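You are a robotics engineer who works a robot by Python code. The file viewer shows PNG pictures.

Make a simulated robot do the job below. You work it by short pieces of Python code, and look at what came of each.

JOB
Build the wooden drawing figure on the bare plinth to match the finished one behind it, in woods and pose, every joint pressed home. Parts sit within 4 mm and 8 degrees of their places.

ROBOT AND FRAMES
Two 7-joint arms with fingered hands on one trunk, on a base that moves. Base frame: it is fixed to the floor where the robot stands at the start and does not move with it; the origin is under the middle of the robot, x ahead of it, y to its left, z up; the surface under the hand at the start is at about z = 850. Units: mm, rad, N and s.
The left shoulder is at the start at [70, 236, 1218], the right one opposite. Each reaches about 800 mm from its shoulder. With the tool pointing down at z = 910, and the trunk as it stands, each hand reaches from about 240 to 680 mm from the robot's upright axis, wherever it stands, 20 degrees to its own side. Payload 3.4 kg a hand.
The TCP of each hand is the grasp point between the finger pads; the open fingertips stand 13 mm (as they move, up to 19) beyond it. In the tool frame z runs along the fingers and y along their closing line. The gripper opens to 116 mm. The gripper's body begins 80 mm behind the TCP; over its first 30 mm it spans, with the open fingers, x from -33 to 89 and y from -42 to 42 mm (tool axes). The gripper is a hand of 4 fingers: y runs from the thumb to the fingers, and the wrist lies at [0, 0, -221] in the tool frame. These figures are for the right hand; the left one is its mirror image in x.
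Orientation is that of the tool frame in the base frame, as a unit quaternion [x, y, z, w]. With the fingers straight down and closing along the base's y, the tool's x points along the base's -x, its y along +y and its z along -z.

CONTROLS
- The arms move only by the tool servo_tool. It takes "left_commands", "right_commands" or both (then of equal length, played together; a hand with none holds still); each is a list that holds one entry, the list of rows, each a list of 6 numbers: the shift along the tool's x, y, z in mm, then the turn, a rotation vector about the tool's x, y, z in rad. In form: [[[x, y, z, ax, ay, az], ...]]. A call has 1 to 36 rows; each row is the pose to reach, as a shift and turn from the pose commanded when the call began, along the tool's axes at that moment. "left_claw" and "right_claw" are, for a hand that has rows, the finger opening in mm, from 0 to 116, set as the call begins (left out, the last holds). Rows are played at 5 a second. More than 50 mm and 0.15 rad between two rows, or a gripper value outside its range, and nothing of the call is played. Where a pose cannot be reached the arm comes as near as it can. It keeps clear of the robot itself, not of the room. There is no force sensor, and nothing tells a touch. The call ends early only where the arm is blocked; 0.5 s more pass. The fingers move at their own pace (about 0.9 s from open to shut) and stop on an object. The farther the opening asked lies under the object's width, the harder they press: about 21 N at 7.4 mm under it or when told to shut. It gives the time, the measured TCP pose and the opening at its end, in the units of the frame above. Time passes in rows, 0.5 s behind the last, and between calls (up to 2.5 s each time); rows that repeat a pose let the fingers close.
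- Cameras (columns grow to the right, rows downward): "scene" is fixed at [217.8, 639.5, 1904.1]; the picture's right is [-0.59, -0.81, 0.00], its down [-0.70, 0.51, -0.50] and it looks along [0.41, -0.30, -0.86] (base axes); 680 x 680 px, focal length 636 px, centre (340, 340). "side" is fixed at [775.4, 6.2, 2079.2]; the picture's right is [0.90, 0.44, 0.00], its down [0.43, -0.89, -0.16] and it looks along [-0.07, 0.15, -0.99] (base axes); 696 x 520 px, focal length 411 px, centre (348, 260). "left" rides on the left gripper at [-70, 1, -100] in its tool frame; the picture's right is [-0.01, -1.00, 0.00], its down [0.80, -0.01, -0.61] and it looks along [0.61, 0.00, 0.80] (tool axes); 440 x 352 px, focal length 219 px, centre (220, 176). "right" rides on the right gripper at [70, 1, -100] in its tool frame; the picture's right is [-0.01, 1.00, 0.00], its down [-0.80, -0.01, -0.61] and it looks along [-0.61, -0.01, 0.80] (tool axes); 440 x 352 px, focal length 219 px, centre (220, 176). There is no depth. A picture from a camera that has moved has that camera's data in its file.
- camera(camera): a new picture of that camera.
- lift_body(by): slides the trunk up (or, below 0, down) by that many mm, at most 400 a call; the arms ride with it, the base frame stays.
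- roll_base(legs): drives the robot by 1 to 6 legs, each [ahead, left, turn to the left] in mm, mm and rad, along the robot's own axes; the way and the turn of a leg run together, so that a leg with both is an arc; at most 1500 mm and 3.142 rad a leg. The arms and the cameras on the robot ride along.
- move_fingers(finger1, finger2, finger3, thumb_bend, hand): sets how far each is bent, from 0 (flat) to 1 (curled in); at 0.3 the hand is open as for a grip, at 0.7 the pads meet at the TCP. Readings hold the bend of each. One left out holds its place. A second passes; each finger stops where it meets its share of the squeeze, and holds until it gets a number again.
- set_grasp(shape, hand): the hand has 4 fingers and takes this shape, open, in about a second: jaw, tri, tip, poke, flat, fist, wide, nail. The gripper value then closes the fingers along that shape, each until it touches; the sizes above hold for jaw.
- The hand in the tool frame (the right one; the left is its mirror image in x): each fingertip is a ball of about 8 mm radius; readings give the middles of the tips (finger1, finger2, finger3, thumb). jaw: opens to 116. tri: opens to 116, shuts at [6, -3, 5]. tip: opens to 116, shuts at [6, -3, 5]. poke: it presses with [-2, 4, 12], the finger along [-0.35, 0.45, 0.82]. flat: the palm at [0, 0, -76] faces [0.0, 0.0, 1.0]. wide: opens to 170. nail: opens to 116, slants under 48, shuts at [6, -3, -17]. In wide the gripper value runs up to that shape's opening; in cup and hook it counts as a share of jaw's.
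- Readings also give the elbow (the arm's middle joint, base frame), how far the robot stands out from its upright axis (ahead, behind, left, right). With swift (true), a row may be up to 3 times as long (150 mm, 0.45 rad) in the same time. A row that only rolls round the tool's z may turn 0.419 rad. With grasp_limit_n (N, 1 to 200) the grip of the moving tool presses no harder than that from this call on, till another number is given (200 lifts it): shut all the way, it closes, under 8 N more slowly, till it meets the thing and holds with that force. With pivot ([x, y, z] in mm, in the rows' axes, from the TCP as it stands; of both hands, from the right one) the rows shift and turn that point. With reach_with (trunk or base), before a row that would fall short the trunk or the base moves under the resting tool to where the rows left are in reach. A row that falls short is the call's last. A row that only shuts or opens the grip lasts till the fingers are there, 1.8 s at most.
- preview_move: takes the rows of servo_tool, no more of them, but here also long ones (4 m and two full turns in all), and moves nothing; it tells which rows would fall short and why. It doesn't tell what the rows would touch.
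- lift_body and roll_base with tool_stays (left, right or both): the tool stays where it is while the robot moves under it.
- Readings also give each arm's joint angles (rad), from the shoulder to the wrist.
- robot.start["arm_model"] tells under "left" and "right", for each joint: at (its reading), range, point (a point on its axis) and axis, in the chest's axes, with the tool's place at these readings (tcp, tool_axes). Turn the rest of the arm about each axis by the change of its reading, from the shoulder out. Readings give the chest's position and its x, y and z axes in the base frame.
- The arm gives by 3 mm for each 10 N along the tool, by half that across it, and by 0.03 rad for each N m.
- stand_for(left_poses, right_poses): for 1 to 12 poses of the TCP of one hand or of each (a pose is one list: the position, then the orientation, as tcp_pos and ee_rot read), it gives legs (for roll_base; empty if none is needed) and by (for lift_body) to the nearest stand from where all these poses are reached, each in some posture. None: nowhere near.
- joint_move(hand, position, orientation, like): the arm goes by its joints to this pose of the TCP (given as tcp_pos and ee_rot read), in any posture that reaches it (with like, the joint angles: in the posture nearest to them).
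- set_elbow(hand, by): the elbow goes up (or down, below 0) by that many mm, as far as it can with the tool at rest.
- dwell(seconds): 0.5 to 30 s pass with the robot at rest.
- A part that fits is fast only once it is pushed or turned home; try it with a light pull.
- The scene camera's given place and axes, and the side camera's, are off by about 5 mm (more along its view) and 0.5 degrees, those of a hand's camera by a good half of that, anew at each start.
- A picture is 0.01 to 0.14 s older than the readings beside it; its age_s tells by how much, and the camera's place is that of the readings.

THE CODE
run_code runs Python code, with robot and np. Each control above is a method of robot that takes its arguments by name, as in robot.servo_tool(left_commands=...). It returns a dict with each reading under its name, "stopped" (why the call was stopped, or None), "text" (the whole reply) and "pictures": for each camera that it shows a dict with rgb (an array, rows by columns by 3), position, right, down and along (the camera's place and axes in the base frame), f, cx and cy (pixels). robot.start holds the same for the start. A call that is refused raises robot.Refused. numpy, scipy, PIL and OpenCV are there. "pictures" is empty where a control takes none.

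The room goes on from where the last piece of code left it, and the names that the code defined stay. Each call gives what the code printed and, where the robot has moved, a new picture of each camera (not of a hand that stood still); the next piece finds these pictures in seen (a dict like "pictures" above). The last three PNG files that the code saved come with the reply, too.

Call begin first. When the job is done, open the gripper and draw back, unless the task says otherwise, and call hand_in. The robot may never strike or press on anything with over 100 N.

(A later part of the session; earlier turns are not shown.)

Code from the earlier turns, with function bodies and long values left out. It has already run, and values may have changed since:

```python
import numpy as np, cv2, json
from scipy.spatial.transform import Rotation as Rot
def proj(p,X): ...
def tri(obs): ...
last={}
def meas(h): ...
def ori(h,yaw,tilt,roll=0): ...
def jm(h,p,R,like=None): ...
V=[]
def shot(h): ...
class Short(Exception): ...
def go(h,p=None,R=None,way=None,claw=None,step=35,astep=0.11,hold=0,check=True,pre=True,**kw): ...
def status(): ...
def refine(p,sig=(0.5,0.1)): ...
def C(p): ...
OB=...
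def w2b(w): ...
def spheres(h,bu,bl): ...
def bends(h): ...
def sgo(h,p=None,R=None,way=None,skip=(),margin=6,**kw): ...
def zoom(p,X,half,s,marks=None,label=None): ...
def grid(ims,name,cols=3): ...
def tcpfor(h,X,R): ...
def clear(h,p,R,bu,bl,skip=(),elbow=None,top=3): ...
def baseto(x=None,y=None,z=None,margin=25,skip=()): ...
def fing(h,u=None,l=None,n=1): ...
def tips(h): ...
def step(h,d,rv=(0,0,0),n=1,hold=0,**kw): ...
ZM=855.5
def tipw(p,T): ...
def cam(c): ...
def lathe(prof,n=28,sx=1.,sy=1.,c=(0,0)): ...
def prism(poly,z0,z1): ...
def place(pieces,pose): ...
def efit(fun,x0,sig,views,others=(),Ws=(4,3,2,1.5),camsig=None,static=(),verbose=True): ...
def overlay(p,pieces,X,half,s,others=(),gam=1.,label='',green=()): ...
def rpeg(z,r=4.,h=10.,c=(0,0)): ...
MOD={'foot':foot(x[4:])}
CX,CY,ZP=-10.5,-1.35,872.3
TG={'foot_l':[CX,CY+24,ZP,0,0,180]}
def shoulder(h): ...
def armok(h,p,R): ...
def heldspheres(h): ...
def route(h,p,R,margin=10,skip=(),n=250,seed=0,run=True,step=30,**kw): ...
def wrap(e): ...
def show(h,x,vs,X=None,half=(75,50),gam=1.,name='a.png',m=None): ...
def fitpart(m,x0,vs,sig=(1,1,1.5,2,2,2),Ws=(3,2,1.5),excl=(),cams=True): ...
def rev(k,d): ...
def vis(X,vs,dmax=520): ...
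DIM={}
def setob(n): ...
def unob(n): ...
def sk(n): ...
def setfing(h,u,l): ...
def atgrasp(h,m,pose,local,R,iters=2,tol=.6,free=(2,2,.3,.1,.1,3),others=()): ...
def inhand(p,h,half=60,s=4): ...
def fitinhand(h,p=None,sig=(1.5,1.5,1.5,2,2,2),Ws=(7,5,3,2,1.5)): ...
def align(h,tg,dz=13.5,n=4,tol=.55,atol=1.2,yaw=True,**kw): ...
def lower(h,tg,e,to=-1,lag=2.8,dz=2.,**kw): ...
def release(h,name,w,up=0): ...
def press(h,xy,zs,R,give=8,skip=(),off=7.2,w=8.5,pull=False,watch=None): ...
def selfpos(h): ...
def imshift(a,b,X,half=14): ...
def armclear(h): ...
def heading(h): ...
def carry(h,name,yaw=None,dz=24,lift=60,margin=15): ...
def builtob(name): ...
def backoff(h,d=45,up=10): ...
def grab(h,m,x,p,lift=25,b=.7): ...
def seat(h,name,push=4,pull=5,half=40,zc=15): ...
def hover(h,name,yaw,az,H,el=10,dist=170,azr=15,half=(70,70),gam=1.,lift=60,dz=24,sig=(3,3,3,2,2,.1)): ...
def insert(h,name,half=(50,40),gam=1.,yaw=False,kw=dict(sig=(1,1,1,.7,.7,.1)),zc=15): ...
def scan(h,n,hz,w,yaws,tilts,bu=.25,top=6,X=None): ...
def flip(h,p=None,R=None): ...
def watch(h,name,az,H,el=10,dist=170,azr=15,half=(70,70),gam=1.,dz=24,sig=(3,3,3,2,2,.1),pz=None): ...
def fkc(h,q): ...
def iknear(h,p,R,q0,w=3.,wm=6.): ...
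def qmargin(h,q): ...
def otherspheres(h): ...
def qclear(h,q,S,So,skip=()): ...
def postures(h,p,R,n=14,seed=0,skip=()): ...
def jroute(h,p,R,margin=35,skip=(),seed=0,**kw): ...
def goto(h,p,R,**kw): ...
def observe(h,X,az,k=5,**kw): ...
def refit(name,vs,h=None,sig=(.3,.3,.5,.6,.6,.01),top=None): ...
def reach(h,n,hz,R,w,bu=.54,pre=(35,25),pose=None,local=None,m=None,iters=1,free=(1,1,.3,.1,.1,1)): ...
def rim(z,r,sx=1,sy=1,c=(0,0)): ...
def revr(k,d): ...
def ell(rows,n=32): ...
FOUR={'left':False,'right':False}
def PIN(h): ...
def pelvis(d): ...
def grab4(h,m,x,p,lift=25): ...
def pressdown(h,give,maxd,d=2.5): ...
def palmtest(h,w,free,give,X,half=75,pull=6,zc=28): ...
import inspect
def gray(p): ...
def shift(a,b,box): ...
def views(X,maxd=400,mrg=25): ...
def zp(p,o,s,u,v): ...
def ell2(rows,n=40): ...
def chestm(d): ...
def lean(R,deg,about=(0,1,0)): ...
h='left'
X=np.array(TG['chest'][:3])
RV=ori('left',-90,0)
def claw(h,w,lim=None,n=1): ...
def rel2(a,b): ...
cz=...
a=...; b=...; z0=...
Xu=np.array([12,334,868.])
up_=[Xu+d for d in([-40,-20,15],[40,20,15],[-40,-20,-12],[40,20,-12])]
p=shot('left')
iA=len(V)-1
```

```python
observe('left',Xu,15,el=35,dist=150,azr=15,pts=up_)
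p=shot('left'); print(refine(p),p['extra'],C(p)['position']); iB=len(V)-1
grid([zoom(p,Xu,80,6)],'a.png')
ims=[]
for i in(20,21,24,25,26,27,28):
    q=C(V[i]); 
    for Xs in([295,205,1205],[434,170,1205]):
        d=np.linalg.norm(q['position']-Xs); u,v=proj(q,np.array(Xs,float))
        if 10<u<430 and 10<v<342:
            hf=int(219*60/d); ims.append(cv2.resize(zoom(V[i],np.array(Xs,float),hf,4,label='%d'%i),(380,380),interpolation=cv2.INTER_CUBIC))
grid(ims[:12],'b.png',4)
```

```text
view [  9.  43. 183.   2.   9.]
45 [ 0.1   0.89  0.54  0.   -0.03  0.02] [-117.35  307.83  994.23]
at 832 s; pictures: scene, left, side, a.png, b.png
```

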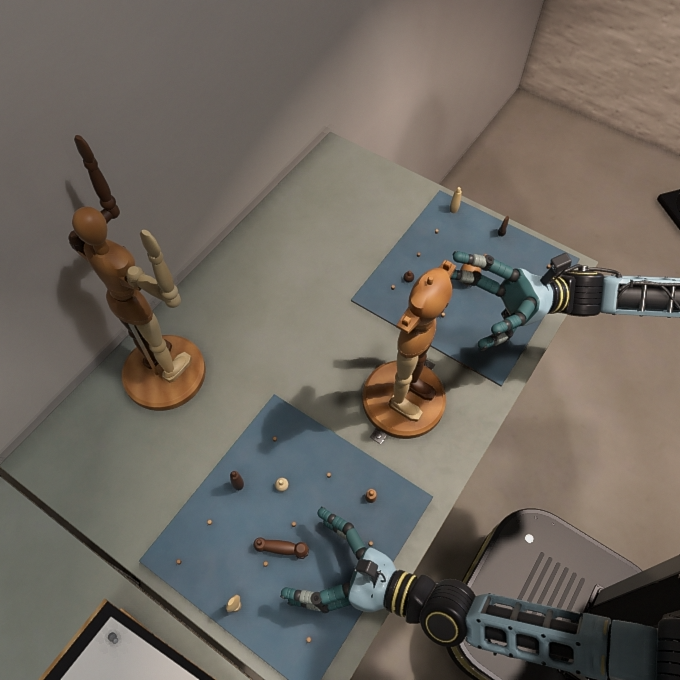

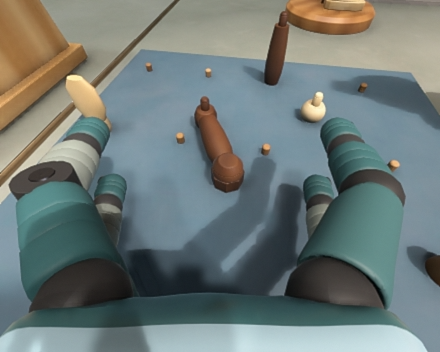

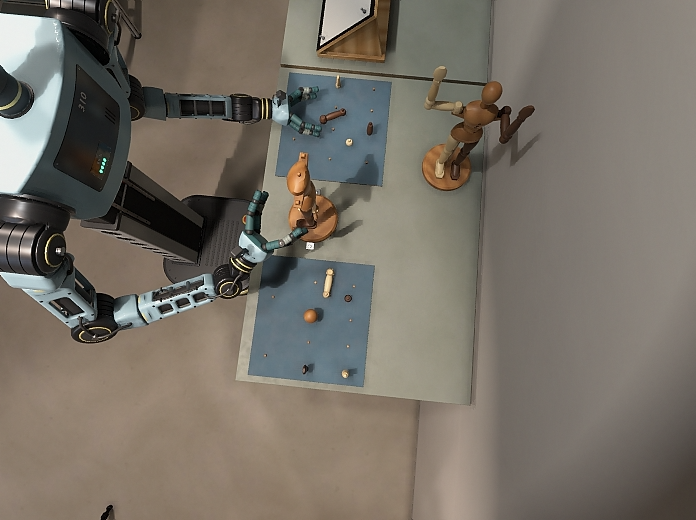

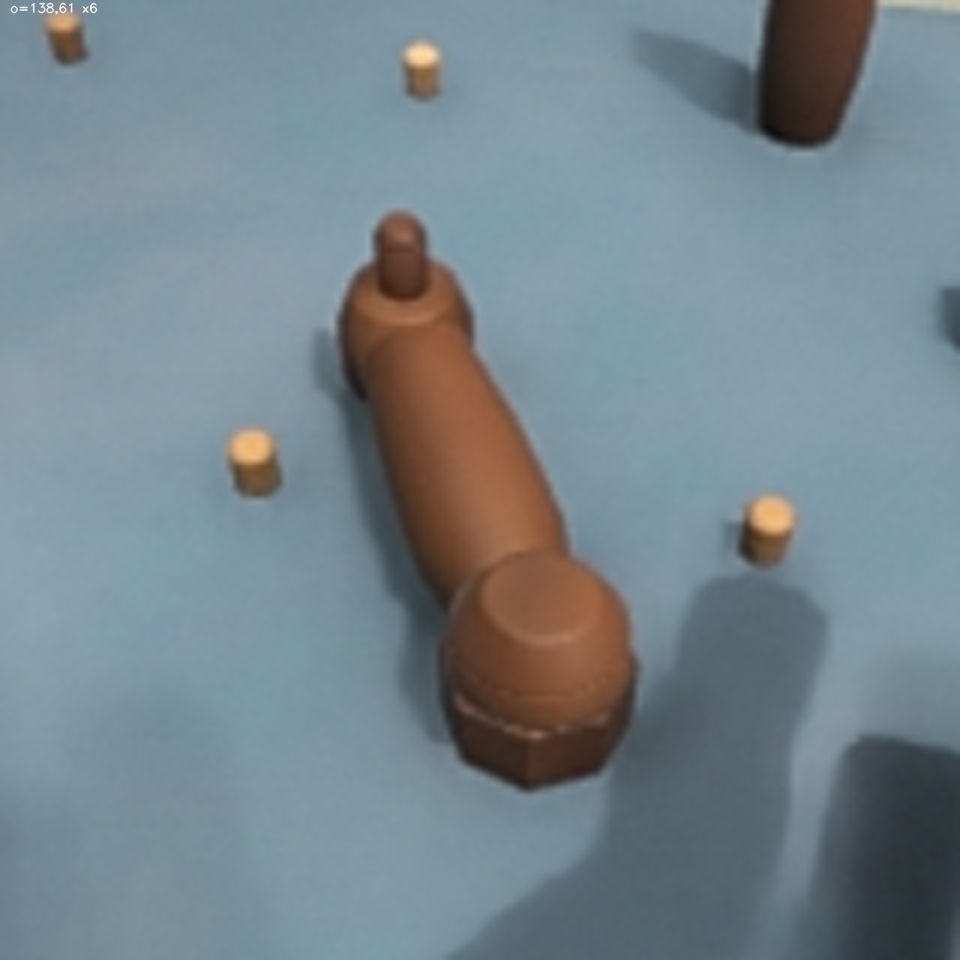

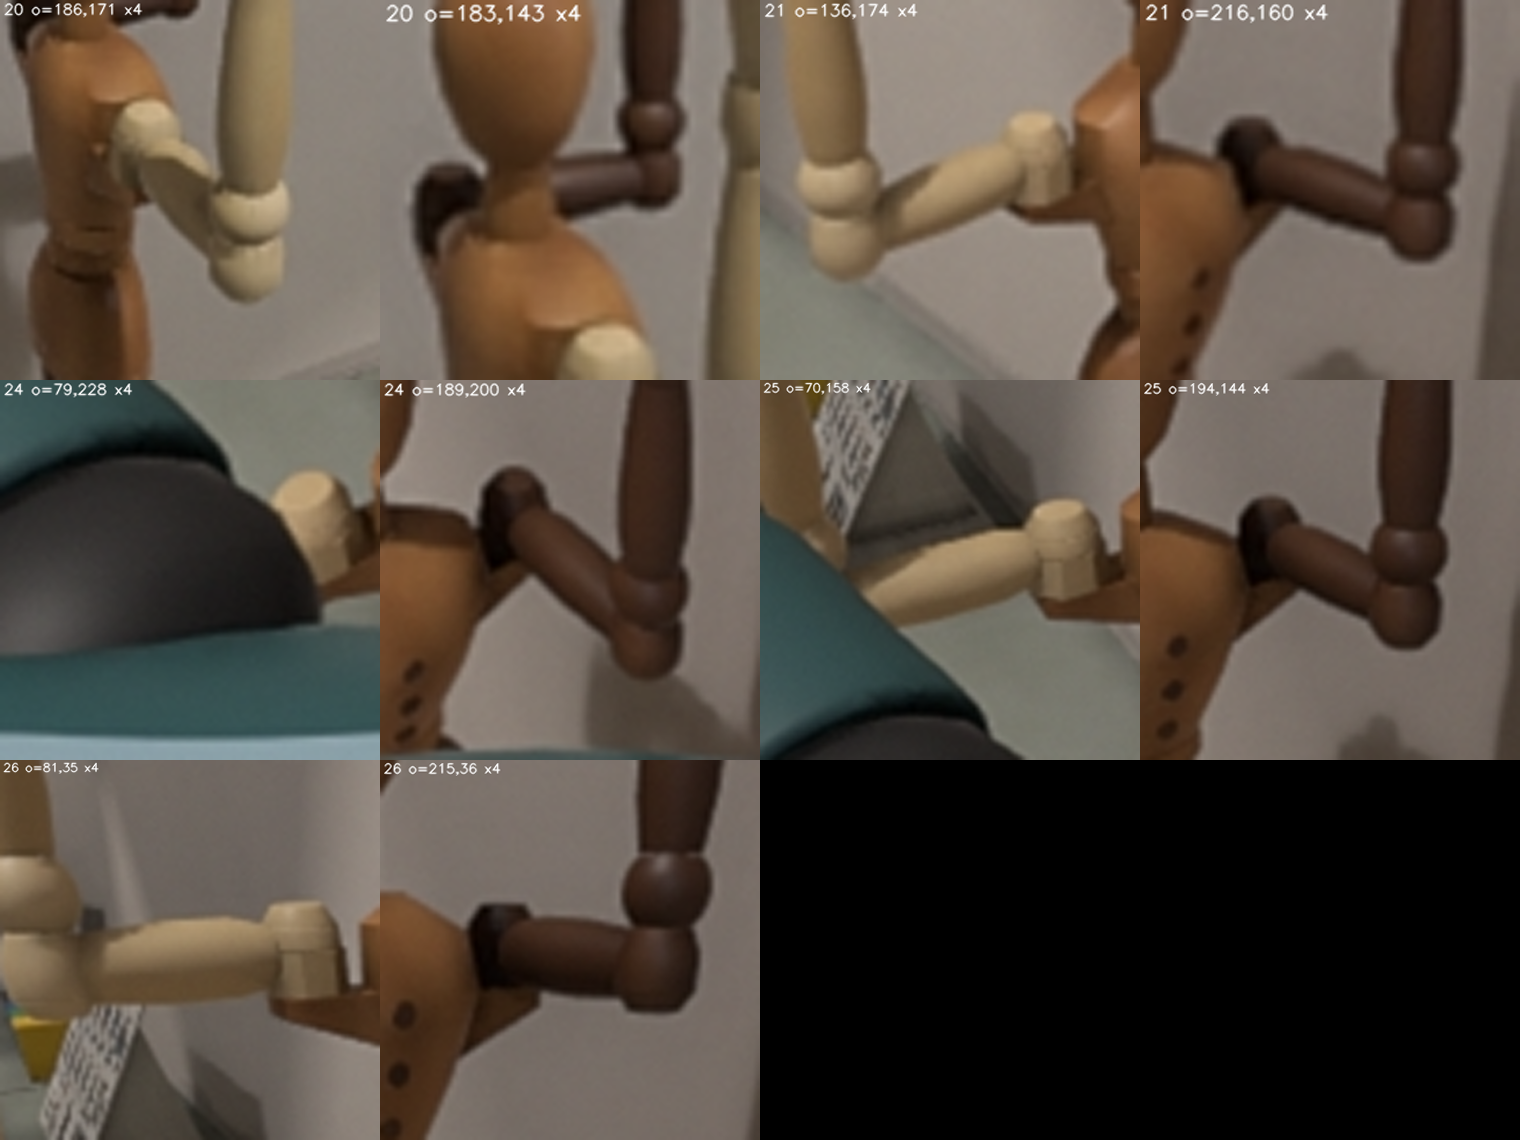

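```python
A,B=V[iA],V[iB]; oA,oB=(105,43),(138,61)
for nm,a,b in [('sh top',(659,455),(533,597)),('peg top',(254,387),(400,229)),('pegL',(320,608),(253,447)),('pegR',(590,370),(771,510))]:
    X_,r=tri([zp(A,oA,6,*a),zp(B,oB,6,*b)]); print(nm,X_.round(1),r)
XB=[7,14,24,36,48,59]
def uarm(d):
    ro,ho,r1,r2,r3,Hs,zb=d[:7]; rb=d[7:13]; L,ze0,He,e0,e1,e2,e3,e4,rp,hp=d[13:23]
    t=np.radians(22.5+45*np.arange(8)); oc=prism(np.c_[ro*np.cos(t),ro*np.sin(t)],0,ho)
    dome=lathe([(ho,r1),(ho+.33*(Hs-ho),r1),(ho+.7*(Hs-ho),r2),(Hs,r3)])
    b=lathe(list(zip(XB,rb))); bar=np.c_[b[:,2],b[:,0],b[:,1]+zb]
    el=lathe([(ze0+(He-ze0)*f,r) for f,r in zip((0,.22,.5,.78,1),(e0,e1,e2,e3,e4))],c=(L,0))
    return [oc,dome,bar,el,rpeg(He,rp,hp,c=(L,0))]
d0=np.array([11.2,12.5,10.3,8.8,6.3,24.5,12, 8.3,9.6,10.3,10,9,7.8, 66,0,20.5,6.5,9,10,9.3,7.3,3.7,9.5])
x0=np.r_[-18,320,ZM+.3,0,0,26,d0]
sg=np.r_[3,3,.1,.1,.3,3, .7,1.5,.7,.7,.7,1.5,1.5,[.8]*6, 2,1.5,1.5,[.8]*5,.3,1]
vv=sorted(views(Xu,330),key=lambda t:t[1]); print(vv)
vs=[A,B]+[V[i] for i,*_ in vv if i not in(iA,iB)][:4]
x=efit(lambda x:place(uarm(x[6:]),x[:6]),x0,sg,vs,Ws=(6,4,3,2,1.5),verbose=False); print(x.round(1))
ims=[]
for p in vs:
    d=np.linalg.norm(C(p)['position']-Xu); hf=int(219*55/d); ims.append(cv2.resize(overlay(p,place(uarm(x[6:]),x[:6]),Xu,hf,7,gam=.7),(520,520),interpolation=cv2.INTER_AREA))
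grid(ims,'a.png')
```

```text
sh top [-17.5 322.  879.6] [array([0., 0.]), array([ 0. , -0.1])]
peg top [ 42.3 351.5 885.4] [array([-0., -0.]), array([-0.,  0.])]
pegL [ 17.9 369.  863.3] [array([0.1, 0.1]), array([ 0. , -0.2])]
pegR [ 18.3 294.1 863.5] [array([-0.1, -0.2]), array([-0.1,  0.2])]
[(37, 175, -4, 50), (38, 176, -6, 51), (54, 183, 11, 44), (39, 195, -5, 55), (35, 224, -11, 61), (53, 236, -45, 41), (14, 290, -139, 80), (16, 290, -15, 73), (4, 296, 142, 78), (8, 297, -16, 84), (6, 298, 24, 72), (12, 304, 111, 70), (18, 307, 52, 64), (10, 315, 73, 69), (2, 320, 58, 83)]
[-16.3 321.3 855.8  -0.    0.1  27.4  12.4  13.1  11.2   8.9   6.3  24.   10.8   7.8   9.3  10.4  10.2   9.    8.3  65.9   0.2  20.5   6.3   9.7  10.4   9.6
   7.5   3.8  10.1]
at 832 s; pictures: a.png
```

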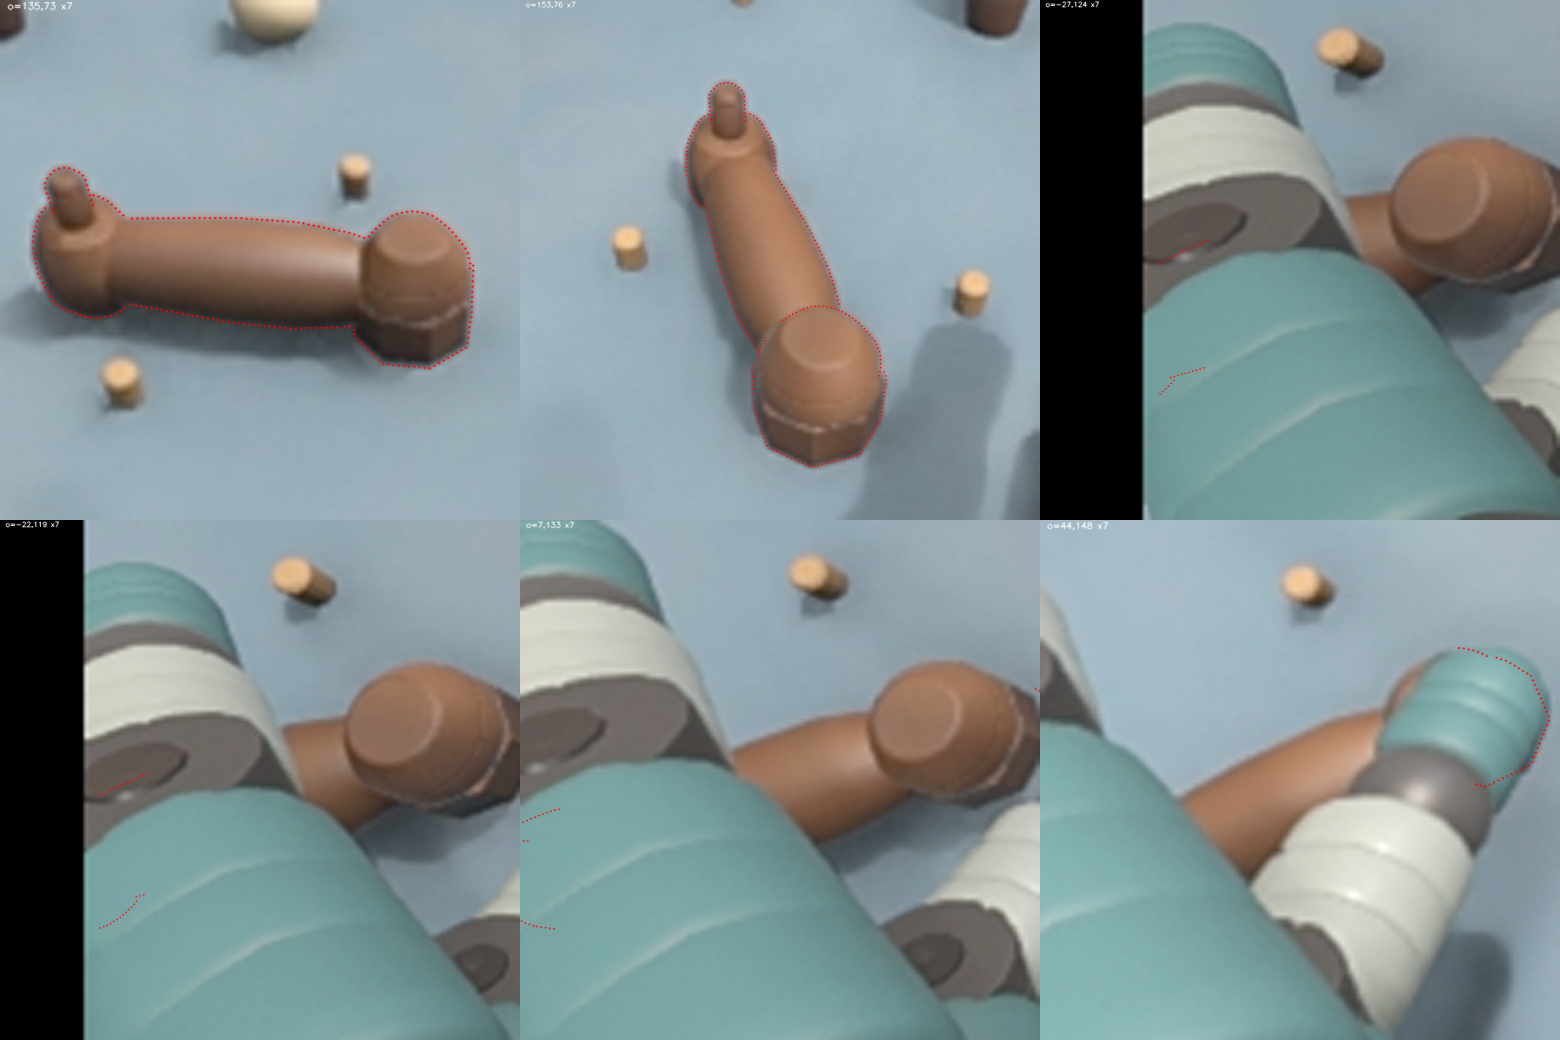

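```python
vs=[A,B]+[V[i] for i in(4,8,10,12,16,18,2)]
x=efit(lambda x:place(uarm(x[6:]),x[:6]),x,sg,vs,Ws=(4,3,2,1.5),verbose=False); print(x.round(1))
DIM['uarm']=x[6:].copy(); MOD['uarm']=uarm(DIM['uarm']); PUD=x[:6].copy()
ims=[]
for p in vs[:6]:
    d=np.linalg.norm(C(p)['position']-Xu); hf=int(219*55/d); ims.append(cv2.resize(overlay(p,place(MOD['uarm'],PUD),Xu,hf,7,gam=.7),(400,400),interpolation=cv2.INTER_AREA))
Xl=np.array([57,-193,868.]); vv=sorted(views(Xl,400),key=lambda t:t[1]); print(vv)
vs=[V[i] for i,*_ in vv if i<20][:7]
PUL=efit(lambda x:place(MOD['uarm'],x),[59,-160,ZM+.3,0,0,-92],[3,3,.1,.1,.1,4],vs,Ws=(6,4,3,2,1.5))
for p in vs[:6]:
    d=np.linalg.norm(C(p)['position']-Xl); hf=int(219*55/d); ims.append(cv2.resize(overlay(p,place(MOD['uarm'],PUL),Xl,hf,7),(400,400),interpolation=cv2.INTER_AREA))
grid(ims,'a.png',4)
```

```text
[-16.3 321.4 855.8   0.    0.2  27.2  12.3  13.   11.2   8.9   6.2  24.1  10.8   7.3   9.3  10.4  10.3   9.    8.5  66.    0.3  20.1   6.4   9.9  10.3  10.1
   7.8   3.8  10.5]
[(31, 270, -25, 52), (49, 283, 1, 28), (13, 291, 78, 81), (19, 308, 16, 64), (11, 310, 26, 73), (5, 311, 92, 70), (50, 318, 42, 27), (7, 331, 39, 59), (15, 338, 86, 58), (3, 341, 57, 68), (9, 341, 64, 60), (17, 350, 52, 52), (30, 356, -59, 23), (48, 359, 21, 69), (34, 380, 37, 65)]
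fit [  60.72 -161.97  855.96   -0.08   -0.04  -93.71] sd [0.08 0.1  0.09 0.09 0.1  0.12] n/med [(112, 0.28), (118, 0.18), (108, 0.23), (123, 0.16), (71, 0.34), (92, 0.2)]
at 832 s; pictures: a.png
```

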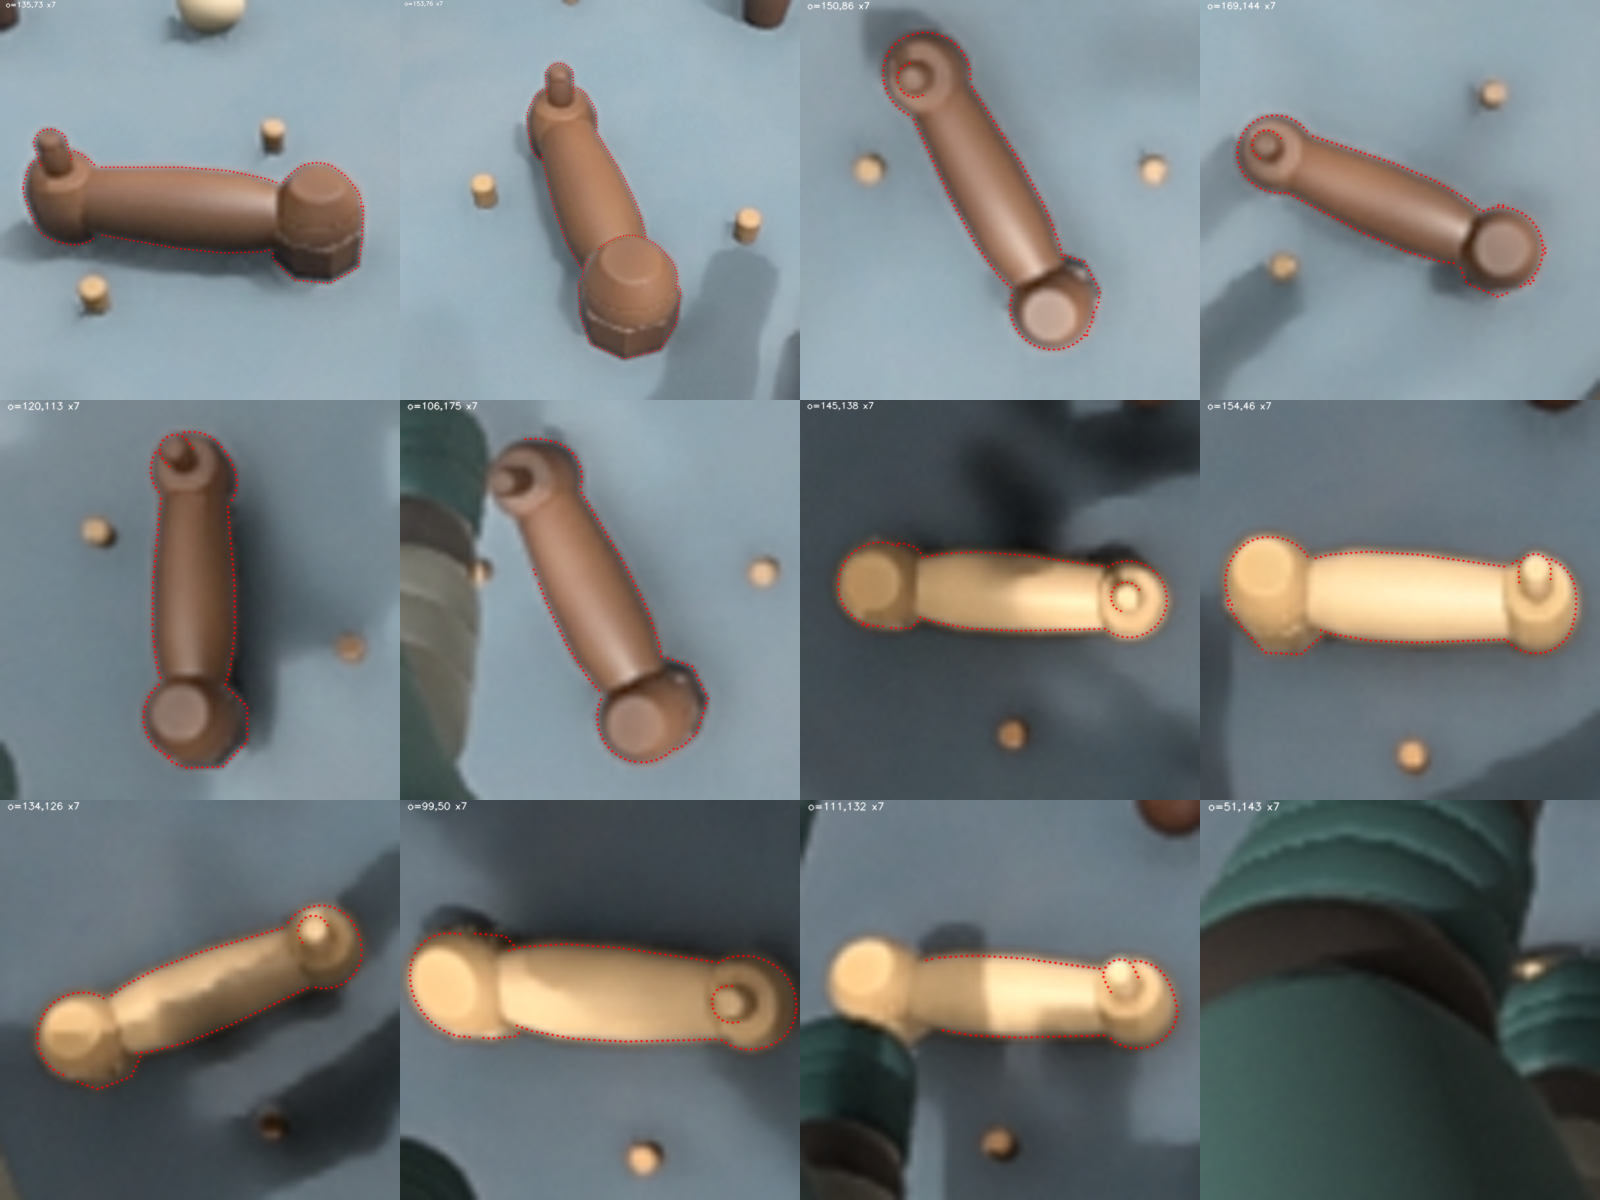

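```python
ZS=1135.3+56.3
TG['uarm_d']=[CX-.1,CY-55.4,ZS,0,0,180]; TG['uarm_l']=[CX-.1,CY+55.4,ZS,0,0,90]
LU=np.array([50,0,11.3])
for h_,ps in(('left',PUD),('left',TG['uarm_d']),('right',PUL),('right',TG['uarm_l'])):
    R=ori(h_,ps[5]+180,0); G=place([LU[None]],np.array(ps,float))[0][0]; p=G-R@[0,0,4.7]
    print(h_,G.round(),'wrist dist',np.linalg.norm(p-221*R[:,2]-shoulder(h_)).round(), clear(h_,p,R,w2b(32),w2b(32),skip=('uarm_d','uarm_d_top','uarm_l','table')))
    seenb=set()
    for o in postures(h_,p+[0,0,40],R,n=24):
        k=(o[1][5]>0,o[1][6]>0)
        if k not in seenb: seenb.add(k); print('   ',round(o[0],2),o[1],round(o[2]),o[3].round())
status()
```

```text
left [ 28. 344. 867.] wrist dist 562.0 [(18.7, 'hand_l'), (45.1, 'elbow_l_peg'), (45.3, 'fore_d')]
    0.7 [ 0.89  0.64 -1.1   0.9   1.13 -1.27 -0.9 ] 11 [-258.  376. 1234.]
    0.67 [ 1.06  0.68 -1.46  0.9  -1.76  1.16  2.29] 11 [-246.  383. 1260.]
left [ -61.  -57. 1203.] wrist dist 489.0 [(-14.5, 'B_chest'), (9.6, 'B_brk'), (59.0, 'B_waist')]
    0.39 [ 1.96  0.04 -1.75  1.3  -1.15  1.53 -0.36] -7 [-193.  218. 1470.]
    0.22 [ 2.1   0.01 -1.93  1.3   2.18 -1.41  2.71] -7 [-208.  208. 1500.]
right [  57. -212.  867.] wrist dist 577.0 [(13.0, 'elbow_d_peg'), (14.4, 'elbow_d'), (38.3, 'head')]
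    0.69 [ 0.96  0.3  -1.09  0.73  0.98 -1.31  0.43] 16 [-221. -294. 1226.]
    0.32 [ 1.14  0.34 -1.6   0.73 -1.73  1.16 -2.64] 16 [-206. -302. 1258.]
right [ -11.  104. 1203.] wrist dist 557.0 [(15.2, 'B_brk'), (41.2, 'B_chest'), (89.4, 'B_waist')]
    0.05 [ 1.81 -0.31 -1.61  0.66  1.79 -1.68 -2.17] 65 [-203. -129. 1428.]
    0.05 [ 1.83 -0.31 -1.67  0.66 -1.27  1.66  0.97] 65 [-205. -128. 1433.]
base [-515.24   -0.19] 0.2 chest z 1370.2
left [-39.25 325.77 898.5 ] q [-0.314, -0.15, 0.304, 1.513, 2.351, -0.182, -0.878] elbow [-505.  203. 1102.] w 111.2
right [ -56.78  -68.3  1133.8 ] q [-0.134, 0.494, -0.408, 1.77, -0.353, 0.674, 2.367] elbow [-451. -355. 1122.] w 115.9
at 832 s; pictures: none, as the robot has not moved
```

```python
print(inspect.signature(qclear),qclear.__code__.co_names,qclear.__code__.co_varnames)
OB.pop('B_chest'); OB['B_chest_a']=((CX-5,CY+13,1170),(CX-5,CY+13,1196),26); OB['B_chest_b']=((CX-5,CY-13,1170),(CX-5,CY-13,1196),26)
OB['B_chest_c']=((CX,CY,1150),(CX,CY,1201),22); OB['B_chest_peg']=((CX,CY,1220),(CX,CY,1227),4); OB['B_brk']=((CX,CY-55,1184),(CX,CY+55,1184),13)
OB['B_shpeg_l']=((CX,CY+55.4,1192),(CX,CY+55.4,1197),6); OB['B_shpeg_d']=((CX,CY-55.4,1192),(CX,CY-55.4,1197),6)
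h='left'; qc=np.array(last[h+'_joint angles'])
S=np.vstack([spheres(h,*bends(h)),heldspheres(h)]); So=otherspheres(h)
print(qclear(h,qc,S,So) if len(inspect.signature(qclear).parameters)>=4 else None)
print(iknear(h,*meas(h),qc))
```

```text
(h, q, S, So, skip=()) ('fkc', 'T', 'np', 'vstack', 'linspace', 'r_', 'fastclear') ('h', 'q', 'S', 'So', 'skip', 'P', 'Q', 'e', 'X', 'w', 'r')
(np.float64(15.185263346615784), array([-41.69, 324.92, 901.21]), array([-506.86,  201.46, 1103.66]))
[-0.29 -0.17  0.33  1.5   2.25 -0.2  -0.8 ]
at 832 s; pictures: none, as the robot has not moved
```

```python
def jpath(h,qg,skip=()):
    qc=np.array(last[h+'_joint angles']); S=np.vstack([spheres(h,*bends(h)),heldspheres(h)]); So=otherspheres(h)
    r=[qclear(h,qc+(qg-qc)*t,S,So,skip) for t in np.linspace(0,1,40)]
    return round(float(min(a[0] for a in r)),1),np.array([a[1] for a in r])
def jlike(h,p,R,like,margin=40):
    qg=iknear(h,p,R,np.array(like,float)); c,P=jpath(h,qg); print('goal',qg,'clear',c,'box',P.min(0).round(),P.max(0).round())
    if c<margin: raise Short('joint path too close')
    jm(h,p,R,like=qg); print('->',last[h+'_joint angles'],meas(h)[0])
step(h,(-10,0,130),n=5)
FOUR[h]=True; fing(h,w2b(33),w2b(33))
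RU=ori(h,PUD[5]+180,0); G=place([LU[None]],PUD)[0][0]
jlike(h,tcpfor(h,G,RU)+[-30,-10,170],RU,[1.3,0.8,-1.5,1.3,-1.6,1.4,2.3])
```

```text
goal [ 1.31  0.98 -1.53  1.45 -1.69  1.37  2.52] clear 12.9 box [-104.   -3. 1030.] [  43.  334. 1328.]
Traceback (most recent call last):
  File "code141", line 13, in <module>
    jlike(h,tcpfor(h,G,RU)+[-30,-10,170],RU,[1.3,0.8,-1.5,1.3,-1.6,1.4,2.3])
    ~~~~~^^^^^^^^^^^^^^^^^^^^^^^^^^^^^^^^^^^^^^^^^^^^^^^^^^^^^^^^^^^^^^^^^^^
  File "code141", line 8, in jlike
    if c<margin: raise Short('joint path too close')
                 ^^^^^^^^^^^^^^^^^^^^^^^^^^^^^^^^^^^
Short: joint path too close
at 835 s; pictures: scene, left, side
```

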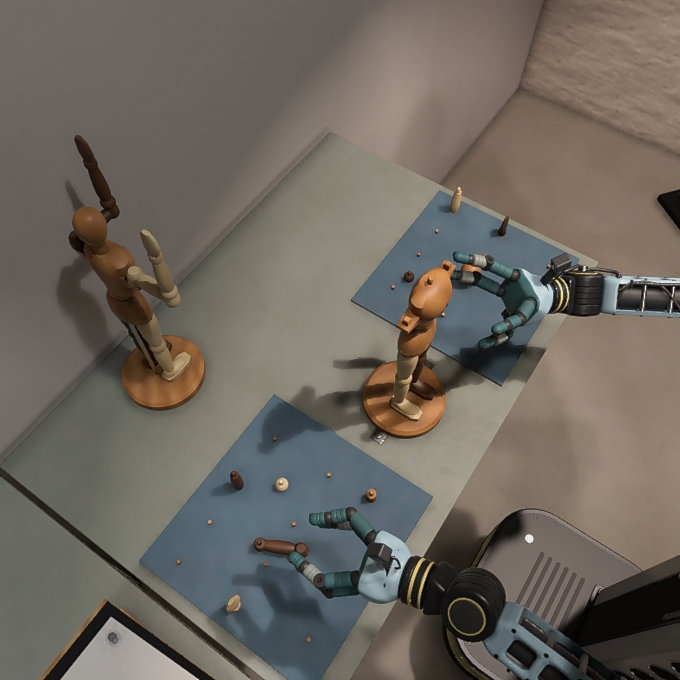

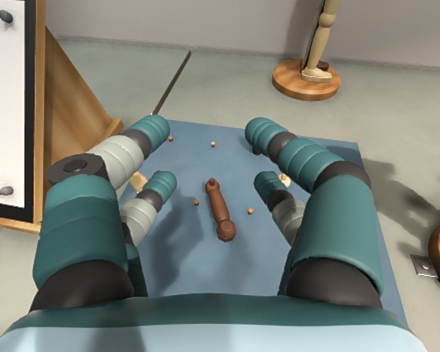

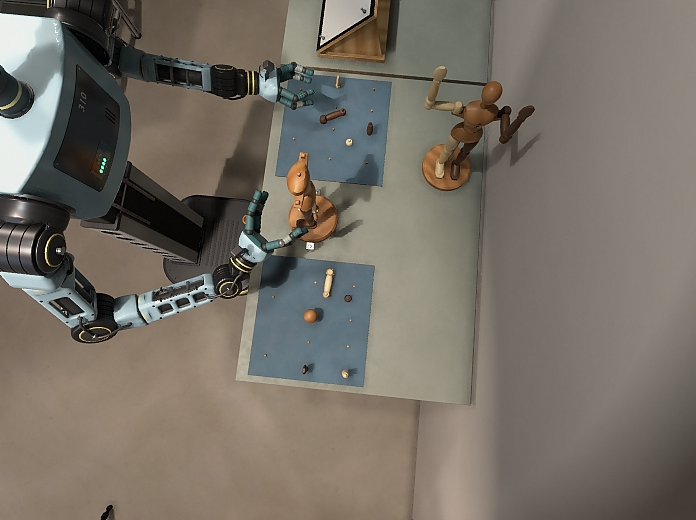

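```python
q=np.array(last[h+'_joint angles']); print(q)
q2=q.copy(); q2[4]-=np.pi; q2[5]*=-1; q2[6]+=np.pi
jlike(h,*meas(h),q2,margin=40)
jlike(h,tcpfor(h,G,RU)+[-30,-10,170],RU,[1.3,0.8,-1.5,1.3,-1.6,1.4,2.3])
```

```text
[-0.55  0.23  0.06  2.08  2.54  0.34 -0.72]
goal [-0.53  0.12  0.11  2.07 -0.38 -0.29  2.13] clear 119.3 box [ -53.  280. 1028.] [ -39.  328. 1088.]
-> [-0.539, 0.113, 0.112, 2.08, -0.372, -0.286, 2.11] [ -49.28  326.87 1028.7 ]
goal [ 1.31  0.98 -1.53  1.44 -1.69  1.37  2.52] clear -32.1 box [ -52.  -37. 1025.] [  32.  334. 1205.]
Traceback (most recent call last):
  File "code142", line 5, in <module>
    jlike(h,tcpfor(h,G,RU)+[-30,-10,170],RU,[1.3,0.8,-1.5,1.3,-1.6,1.4,2.3])
    ~~~~~^^^^^^^^^^^^^^^^^^^^^^^^^^^^^^^^^^^^^^^^^^^^^^^^^^^^^^^^^^^^^^^^^^^
  File "code141", line 8, in jlike
    if c<margin: raise Short('joint path too close')
                 ^^^^^^^^^^^^^^^^^^^^^^^^^^^^^^^^^^^
Short: joint path too close
at 838 s; pictures: scene, left, side
```

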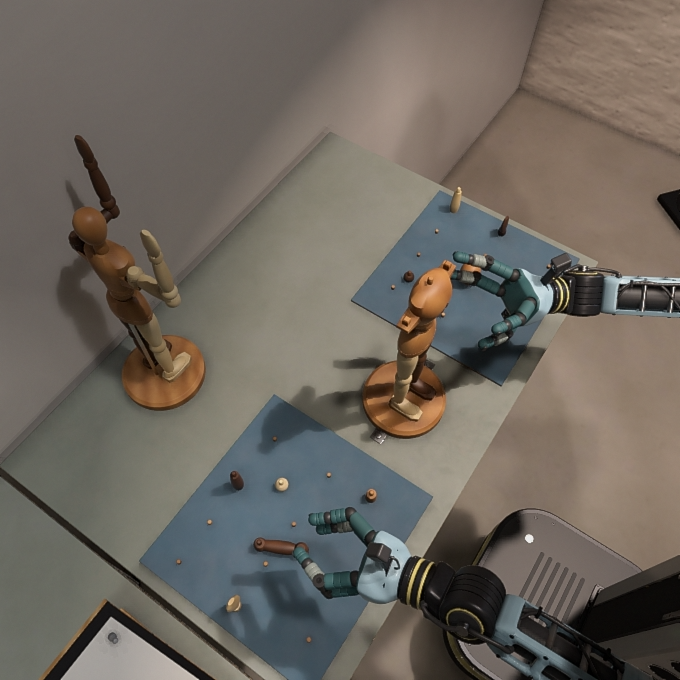

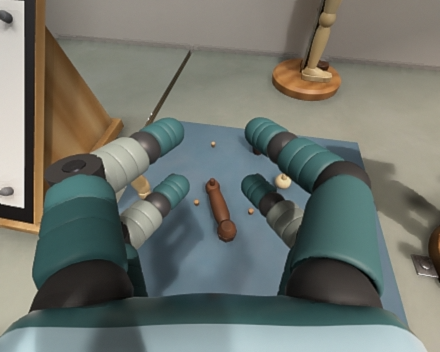

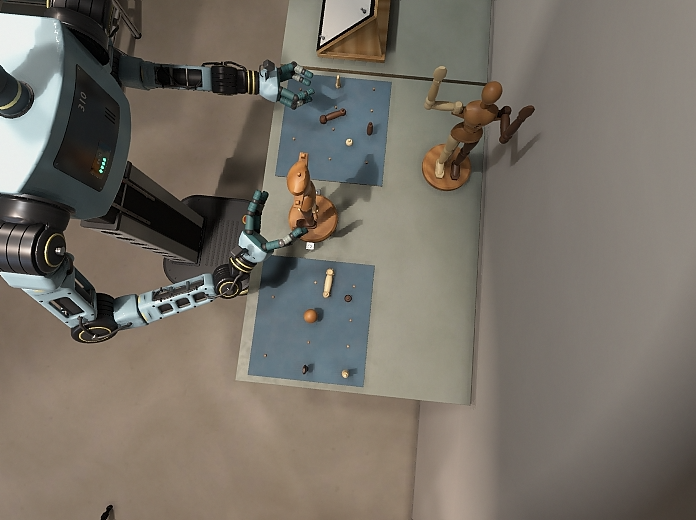

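```python
print(fkc(h,np.array(last[h+'_joint angles'])))
def jsteps(h,p,R,like,n=3,margin=40,run=True):
    qc=np.array(last[h+'_joint angles']); qg=iknear(h,p,R,np.array(like,float)); p0=meas(h)[0]
    S=np.vstack([spheres(h,*bends(h)),heldspheres(h)]); So=otherspheres(h); W=[]; qp=qc; cm=1e9
    for t in np.arange(1,n+1)/n:
        q=qc+(qg-qc)*t; Rq=fkc(h,q)[1] if t<1 else R; pq=p0+(p-p0)*t; q=iknear(h,pq,Rq,q)
        if q is None: raise Short('no ik at %g'%t)
        r=[qclear(h,qp+(q-qp)*u,S,So) for u in np.linspace(0,1,20)]; c=min(a[0] for a in r); cm=min(cm,c)
        print(' ',q,round(c),np.array([a[1] for a in r]).min(0).round()); W.append((pq,Rq,q)); qp=q
    if cm<margin: raise Short('joint path too close')
    if run:
        for pq,Rq,q in W: jm(h,pq,Rq,like=q)
        print('->',last[h+'_joint angles'],meas(h)[0])
jsteps(h,tcpfor(h,G,RU)+[-30,-10,170],RU,[1.3,0.8,-1.5,1.3,-1.6,1.4,2.3],n=4)
```

```text
(array([ -51.86,  326.04, 1030.92]), array([[-0.26, -0.19,  0.95],
       [-0.04,  0.98,  0.18],
       [-0.97,  0.01, -0.26]]), array([-564.17,  268.05, 1122.99]))
  [-0.26  0.48  0.08  1.32 -0.34  0.96  1.99] 67 [ -52.  309. 1025.]
  [ 0.68  0.64 -0.69  0.25 -0.53  1.8   1.55] 15 [ -37.  274. 1008.]
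  [ 0.79  0.95 -0.87  0.97 -1.08  1.47  1.7 ] 16 [ -26.  323. 1036.]
  [ 1.31  0.98 -1.54  1.44 -1.69  1.37  2.52] 73 [ -14.  319. 1032.]
Traceback (most recent call last):
  File "code143", line 15, in <module>
    jsteps(h,tcpfor(h,G,RU)+[-30,-10,170],RU,[1.3,0.8,-1.5,1.3,-1.6,1.4,2.3],n=4)
    ~~~~~~^^^^^^^^^^^^^^^^^^^^^^^^^^^^^^^^^^^^^^^^^^^^^^^^^^^^^^^^^^^^^^^^^^^^^^^
  File "code143", line 11, in jsteps
    if cm<margin: raise Short('joint path too close')
                  ^^^^^^^^^^^^^^^^^^^^^^^^^^^^^^^^^^^
Short: joint path too close
at 838 s; pictures: none, as the robot has not moved
```

```python
P1=np.array([-20,310,1050.])
sgo(h,way=[(P1,ori(h,-20,35)),(P1,ori(h,-70,0))],margin=25,hold=0)
status()
sgo(h,way=[(tcpfor(h,G,RU)+[0,0,90],ori(h,-110,0)),(tcpfor(h,G,RU)+[0,0,45],RU)],margin=12,hold=1)
status(); print(armclear(h))
p=cam(h); print(refine(p),p['extra'])
x=efit(lambda x:place(MOD['uarm'],x),PUD,[2,2,.3,.1,.1,2],[p],Ws=(5,3,2,1.5))
grid([overlay(p,place(MOD['uarm'],x),G+[-15,-8,0],110,4,gam=.7)],'a.png')
```

```text
base [-515.24   -0.19] 0.2 chest z 1369.4
left [ -20.51  308.84 1049.6 ] q [0.717, 0.84, -0.691, 1.609, 1.044, -1.737, 0.829] elbow [-301.  425. 1235.] w 32.4
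right [ -57.19  -69.11 1133.5 ] q [-0.14, 0.496, -0.407, 1.777, -0.353, 0.674, 2.365] elbow [-456. -353. 1124.] w 115.9
base [-515.24   -0.19] 0.2 chest z 1369.4
left [ 29.07 345.07 917.2 ] q [0.822, 0.635, -0.939, 0.965, 1.016, -1.344, -0.892] elbow [-263.  383. 1223.] w 32.4
right [ -57.    -69.18 1133.4 ] q [-0.14, 0.496, -0.407, 1.777, -0.353, 0.674, 2.365] elbow [-456. -353. 1124.] w 115.9
[(27.7, 'uarm_d'), (35.3, 'uarm_d_top'), (36.2, 'hand_l')]
26 [-0.05 -0.66  0.22  0.05  0.02  0.1 ]
fit [-16.64 321.6  856.27   0.03   0.17  27.14] sd [0.07 0.06 0.21 0.1  0.1  0.09] n/med [(218, 0.21)]
at 845 s; pictures: scene, left, side, a.png
```

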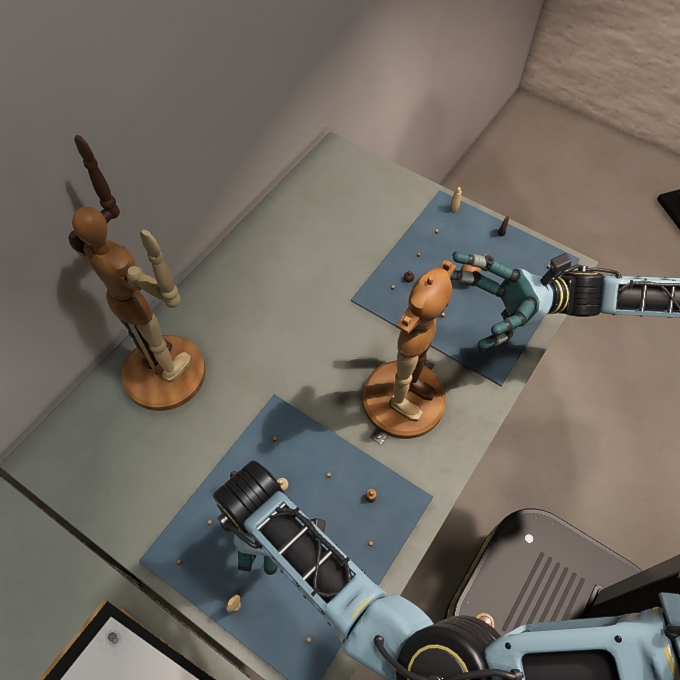

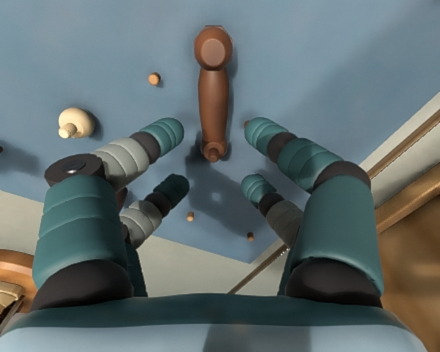

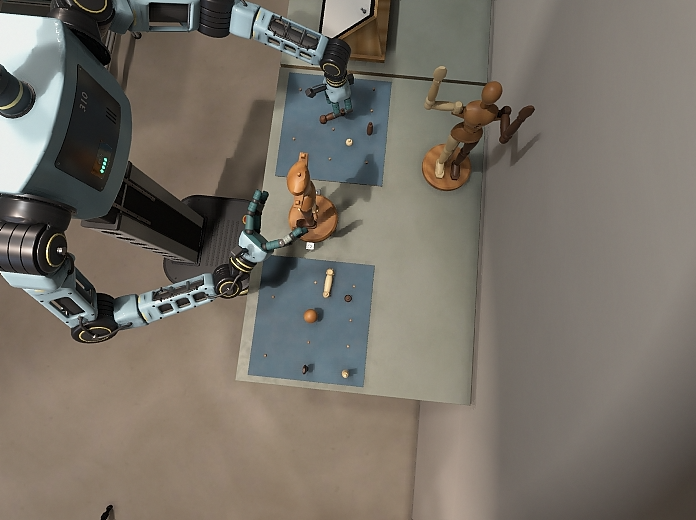

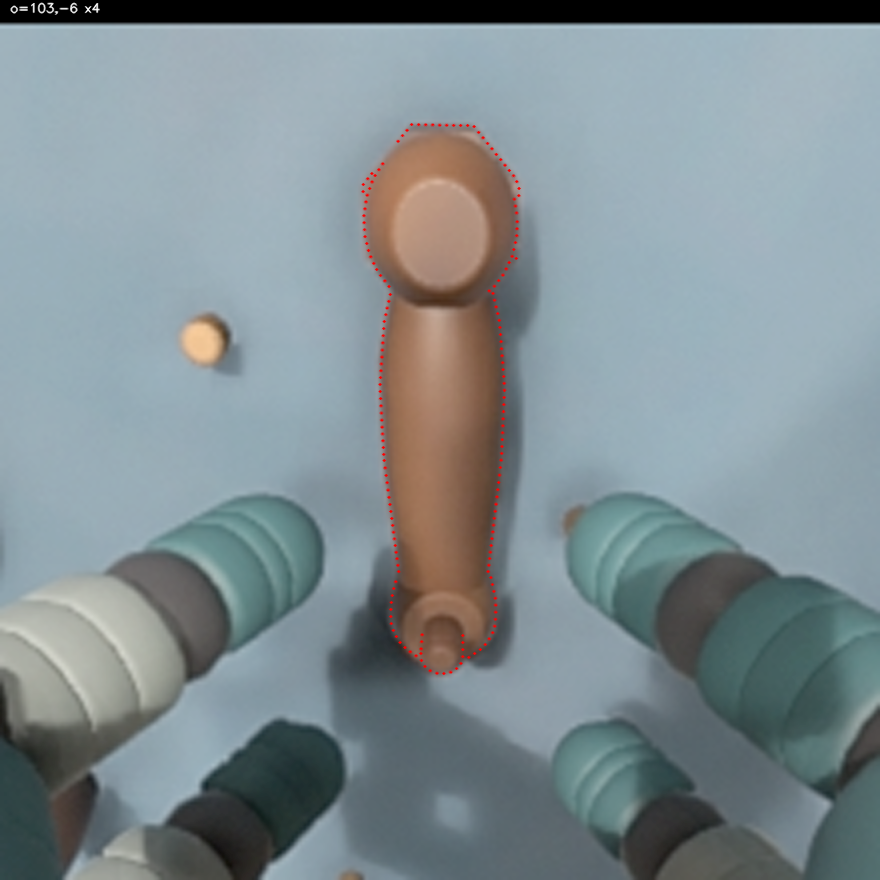

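```python
PUD=x.copy(); G=place([LU[None]],PUD)[0][0]; claw(h,33,n=2); print(tips(h).ravel())
sk_=('uarm_d','uarm_d_top','table')
route(h,tcpfor(h,G,RU)+[0,0,3],RU,skip=sk_,step=10,hold=1,margin=6)
x,p=atgrasp(h,'uarm',PUD,LU+[0,0,.7],RU,iters=2,free=(1,1,.3,.1,.1,1),tol=.9)
T=tipw(p,tips(h)); Rz=Rot.from_euler('z',np.radians(x[5])).as_matrix(); print(((T-x[:3])@Rz).round(1))
grid([overlay(p,place(MOD['uarm'],x),G+[-15,-8,0],130,3.5,gam=.7)],'a.png')
```

```text
[-19.2  25.3   4.5  18.9  25.3   3.9  19.7 -23.8   4.9 -18.9 -23.8   5.4]
n 19 extra [-0.8 -2.1  0.6 -0.1 -0.   0.1] part [-17.29 321.7  856.43   0.01   0.16  26.98] to go [ 0.23  1.2  -0.38]
n 19 extra [-1.3 -1.3  0.6 -0.1 -0.1 -0. ] part [-16.61 322.49 856.1    0.01   0.18  26.93] to go [-0.69 -0.22 -0.22]
[[ 31.5 -25.4  12.1]
 [ 69.6 -25.5  13. ]
 [ 70.5  23.7  12.1]
 [ 31.9  23.7  11.3]]
at 848 s; pictures: scene, left, side, a.png
```

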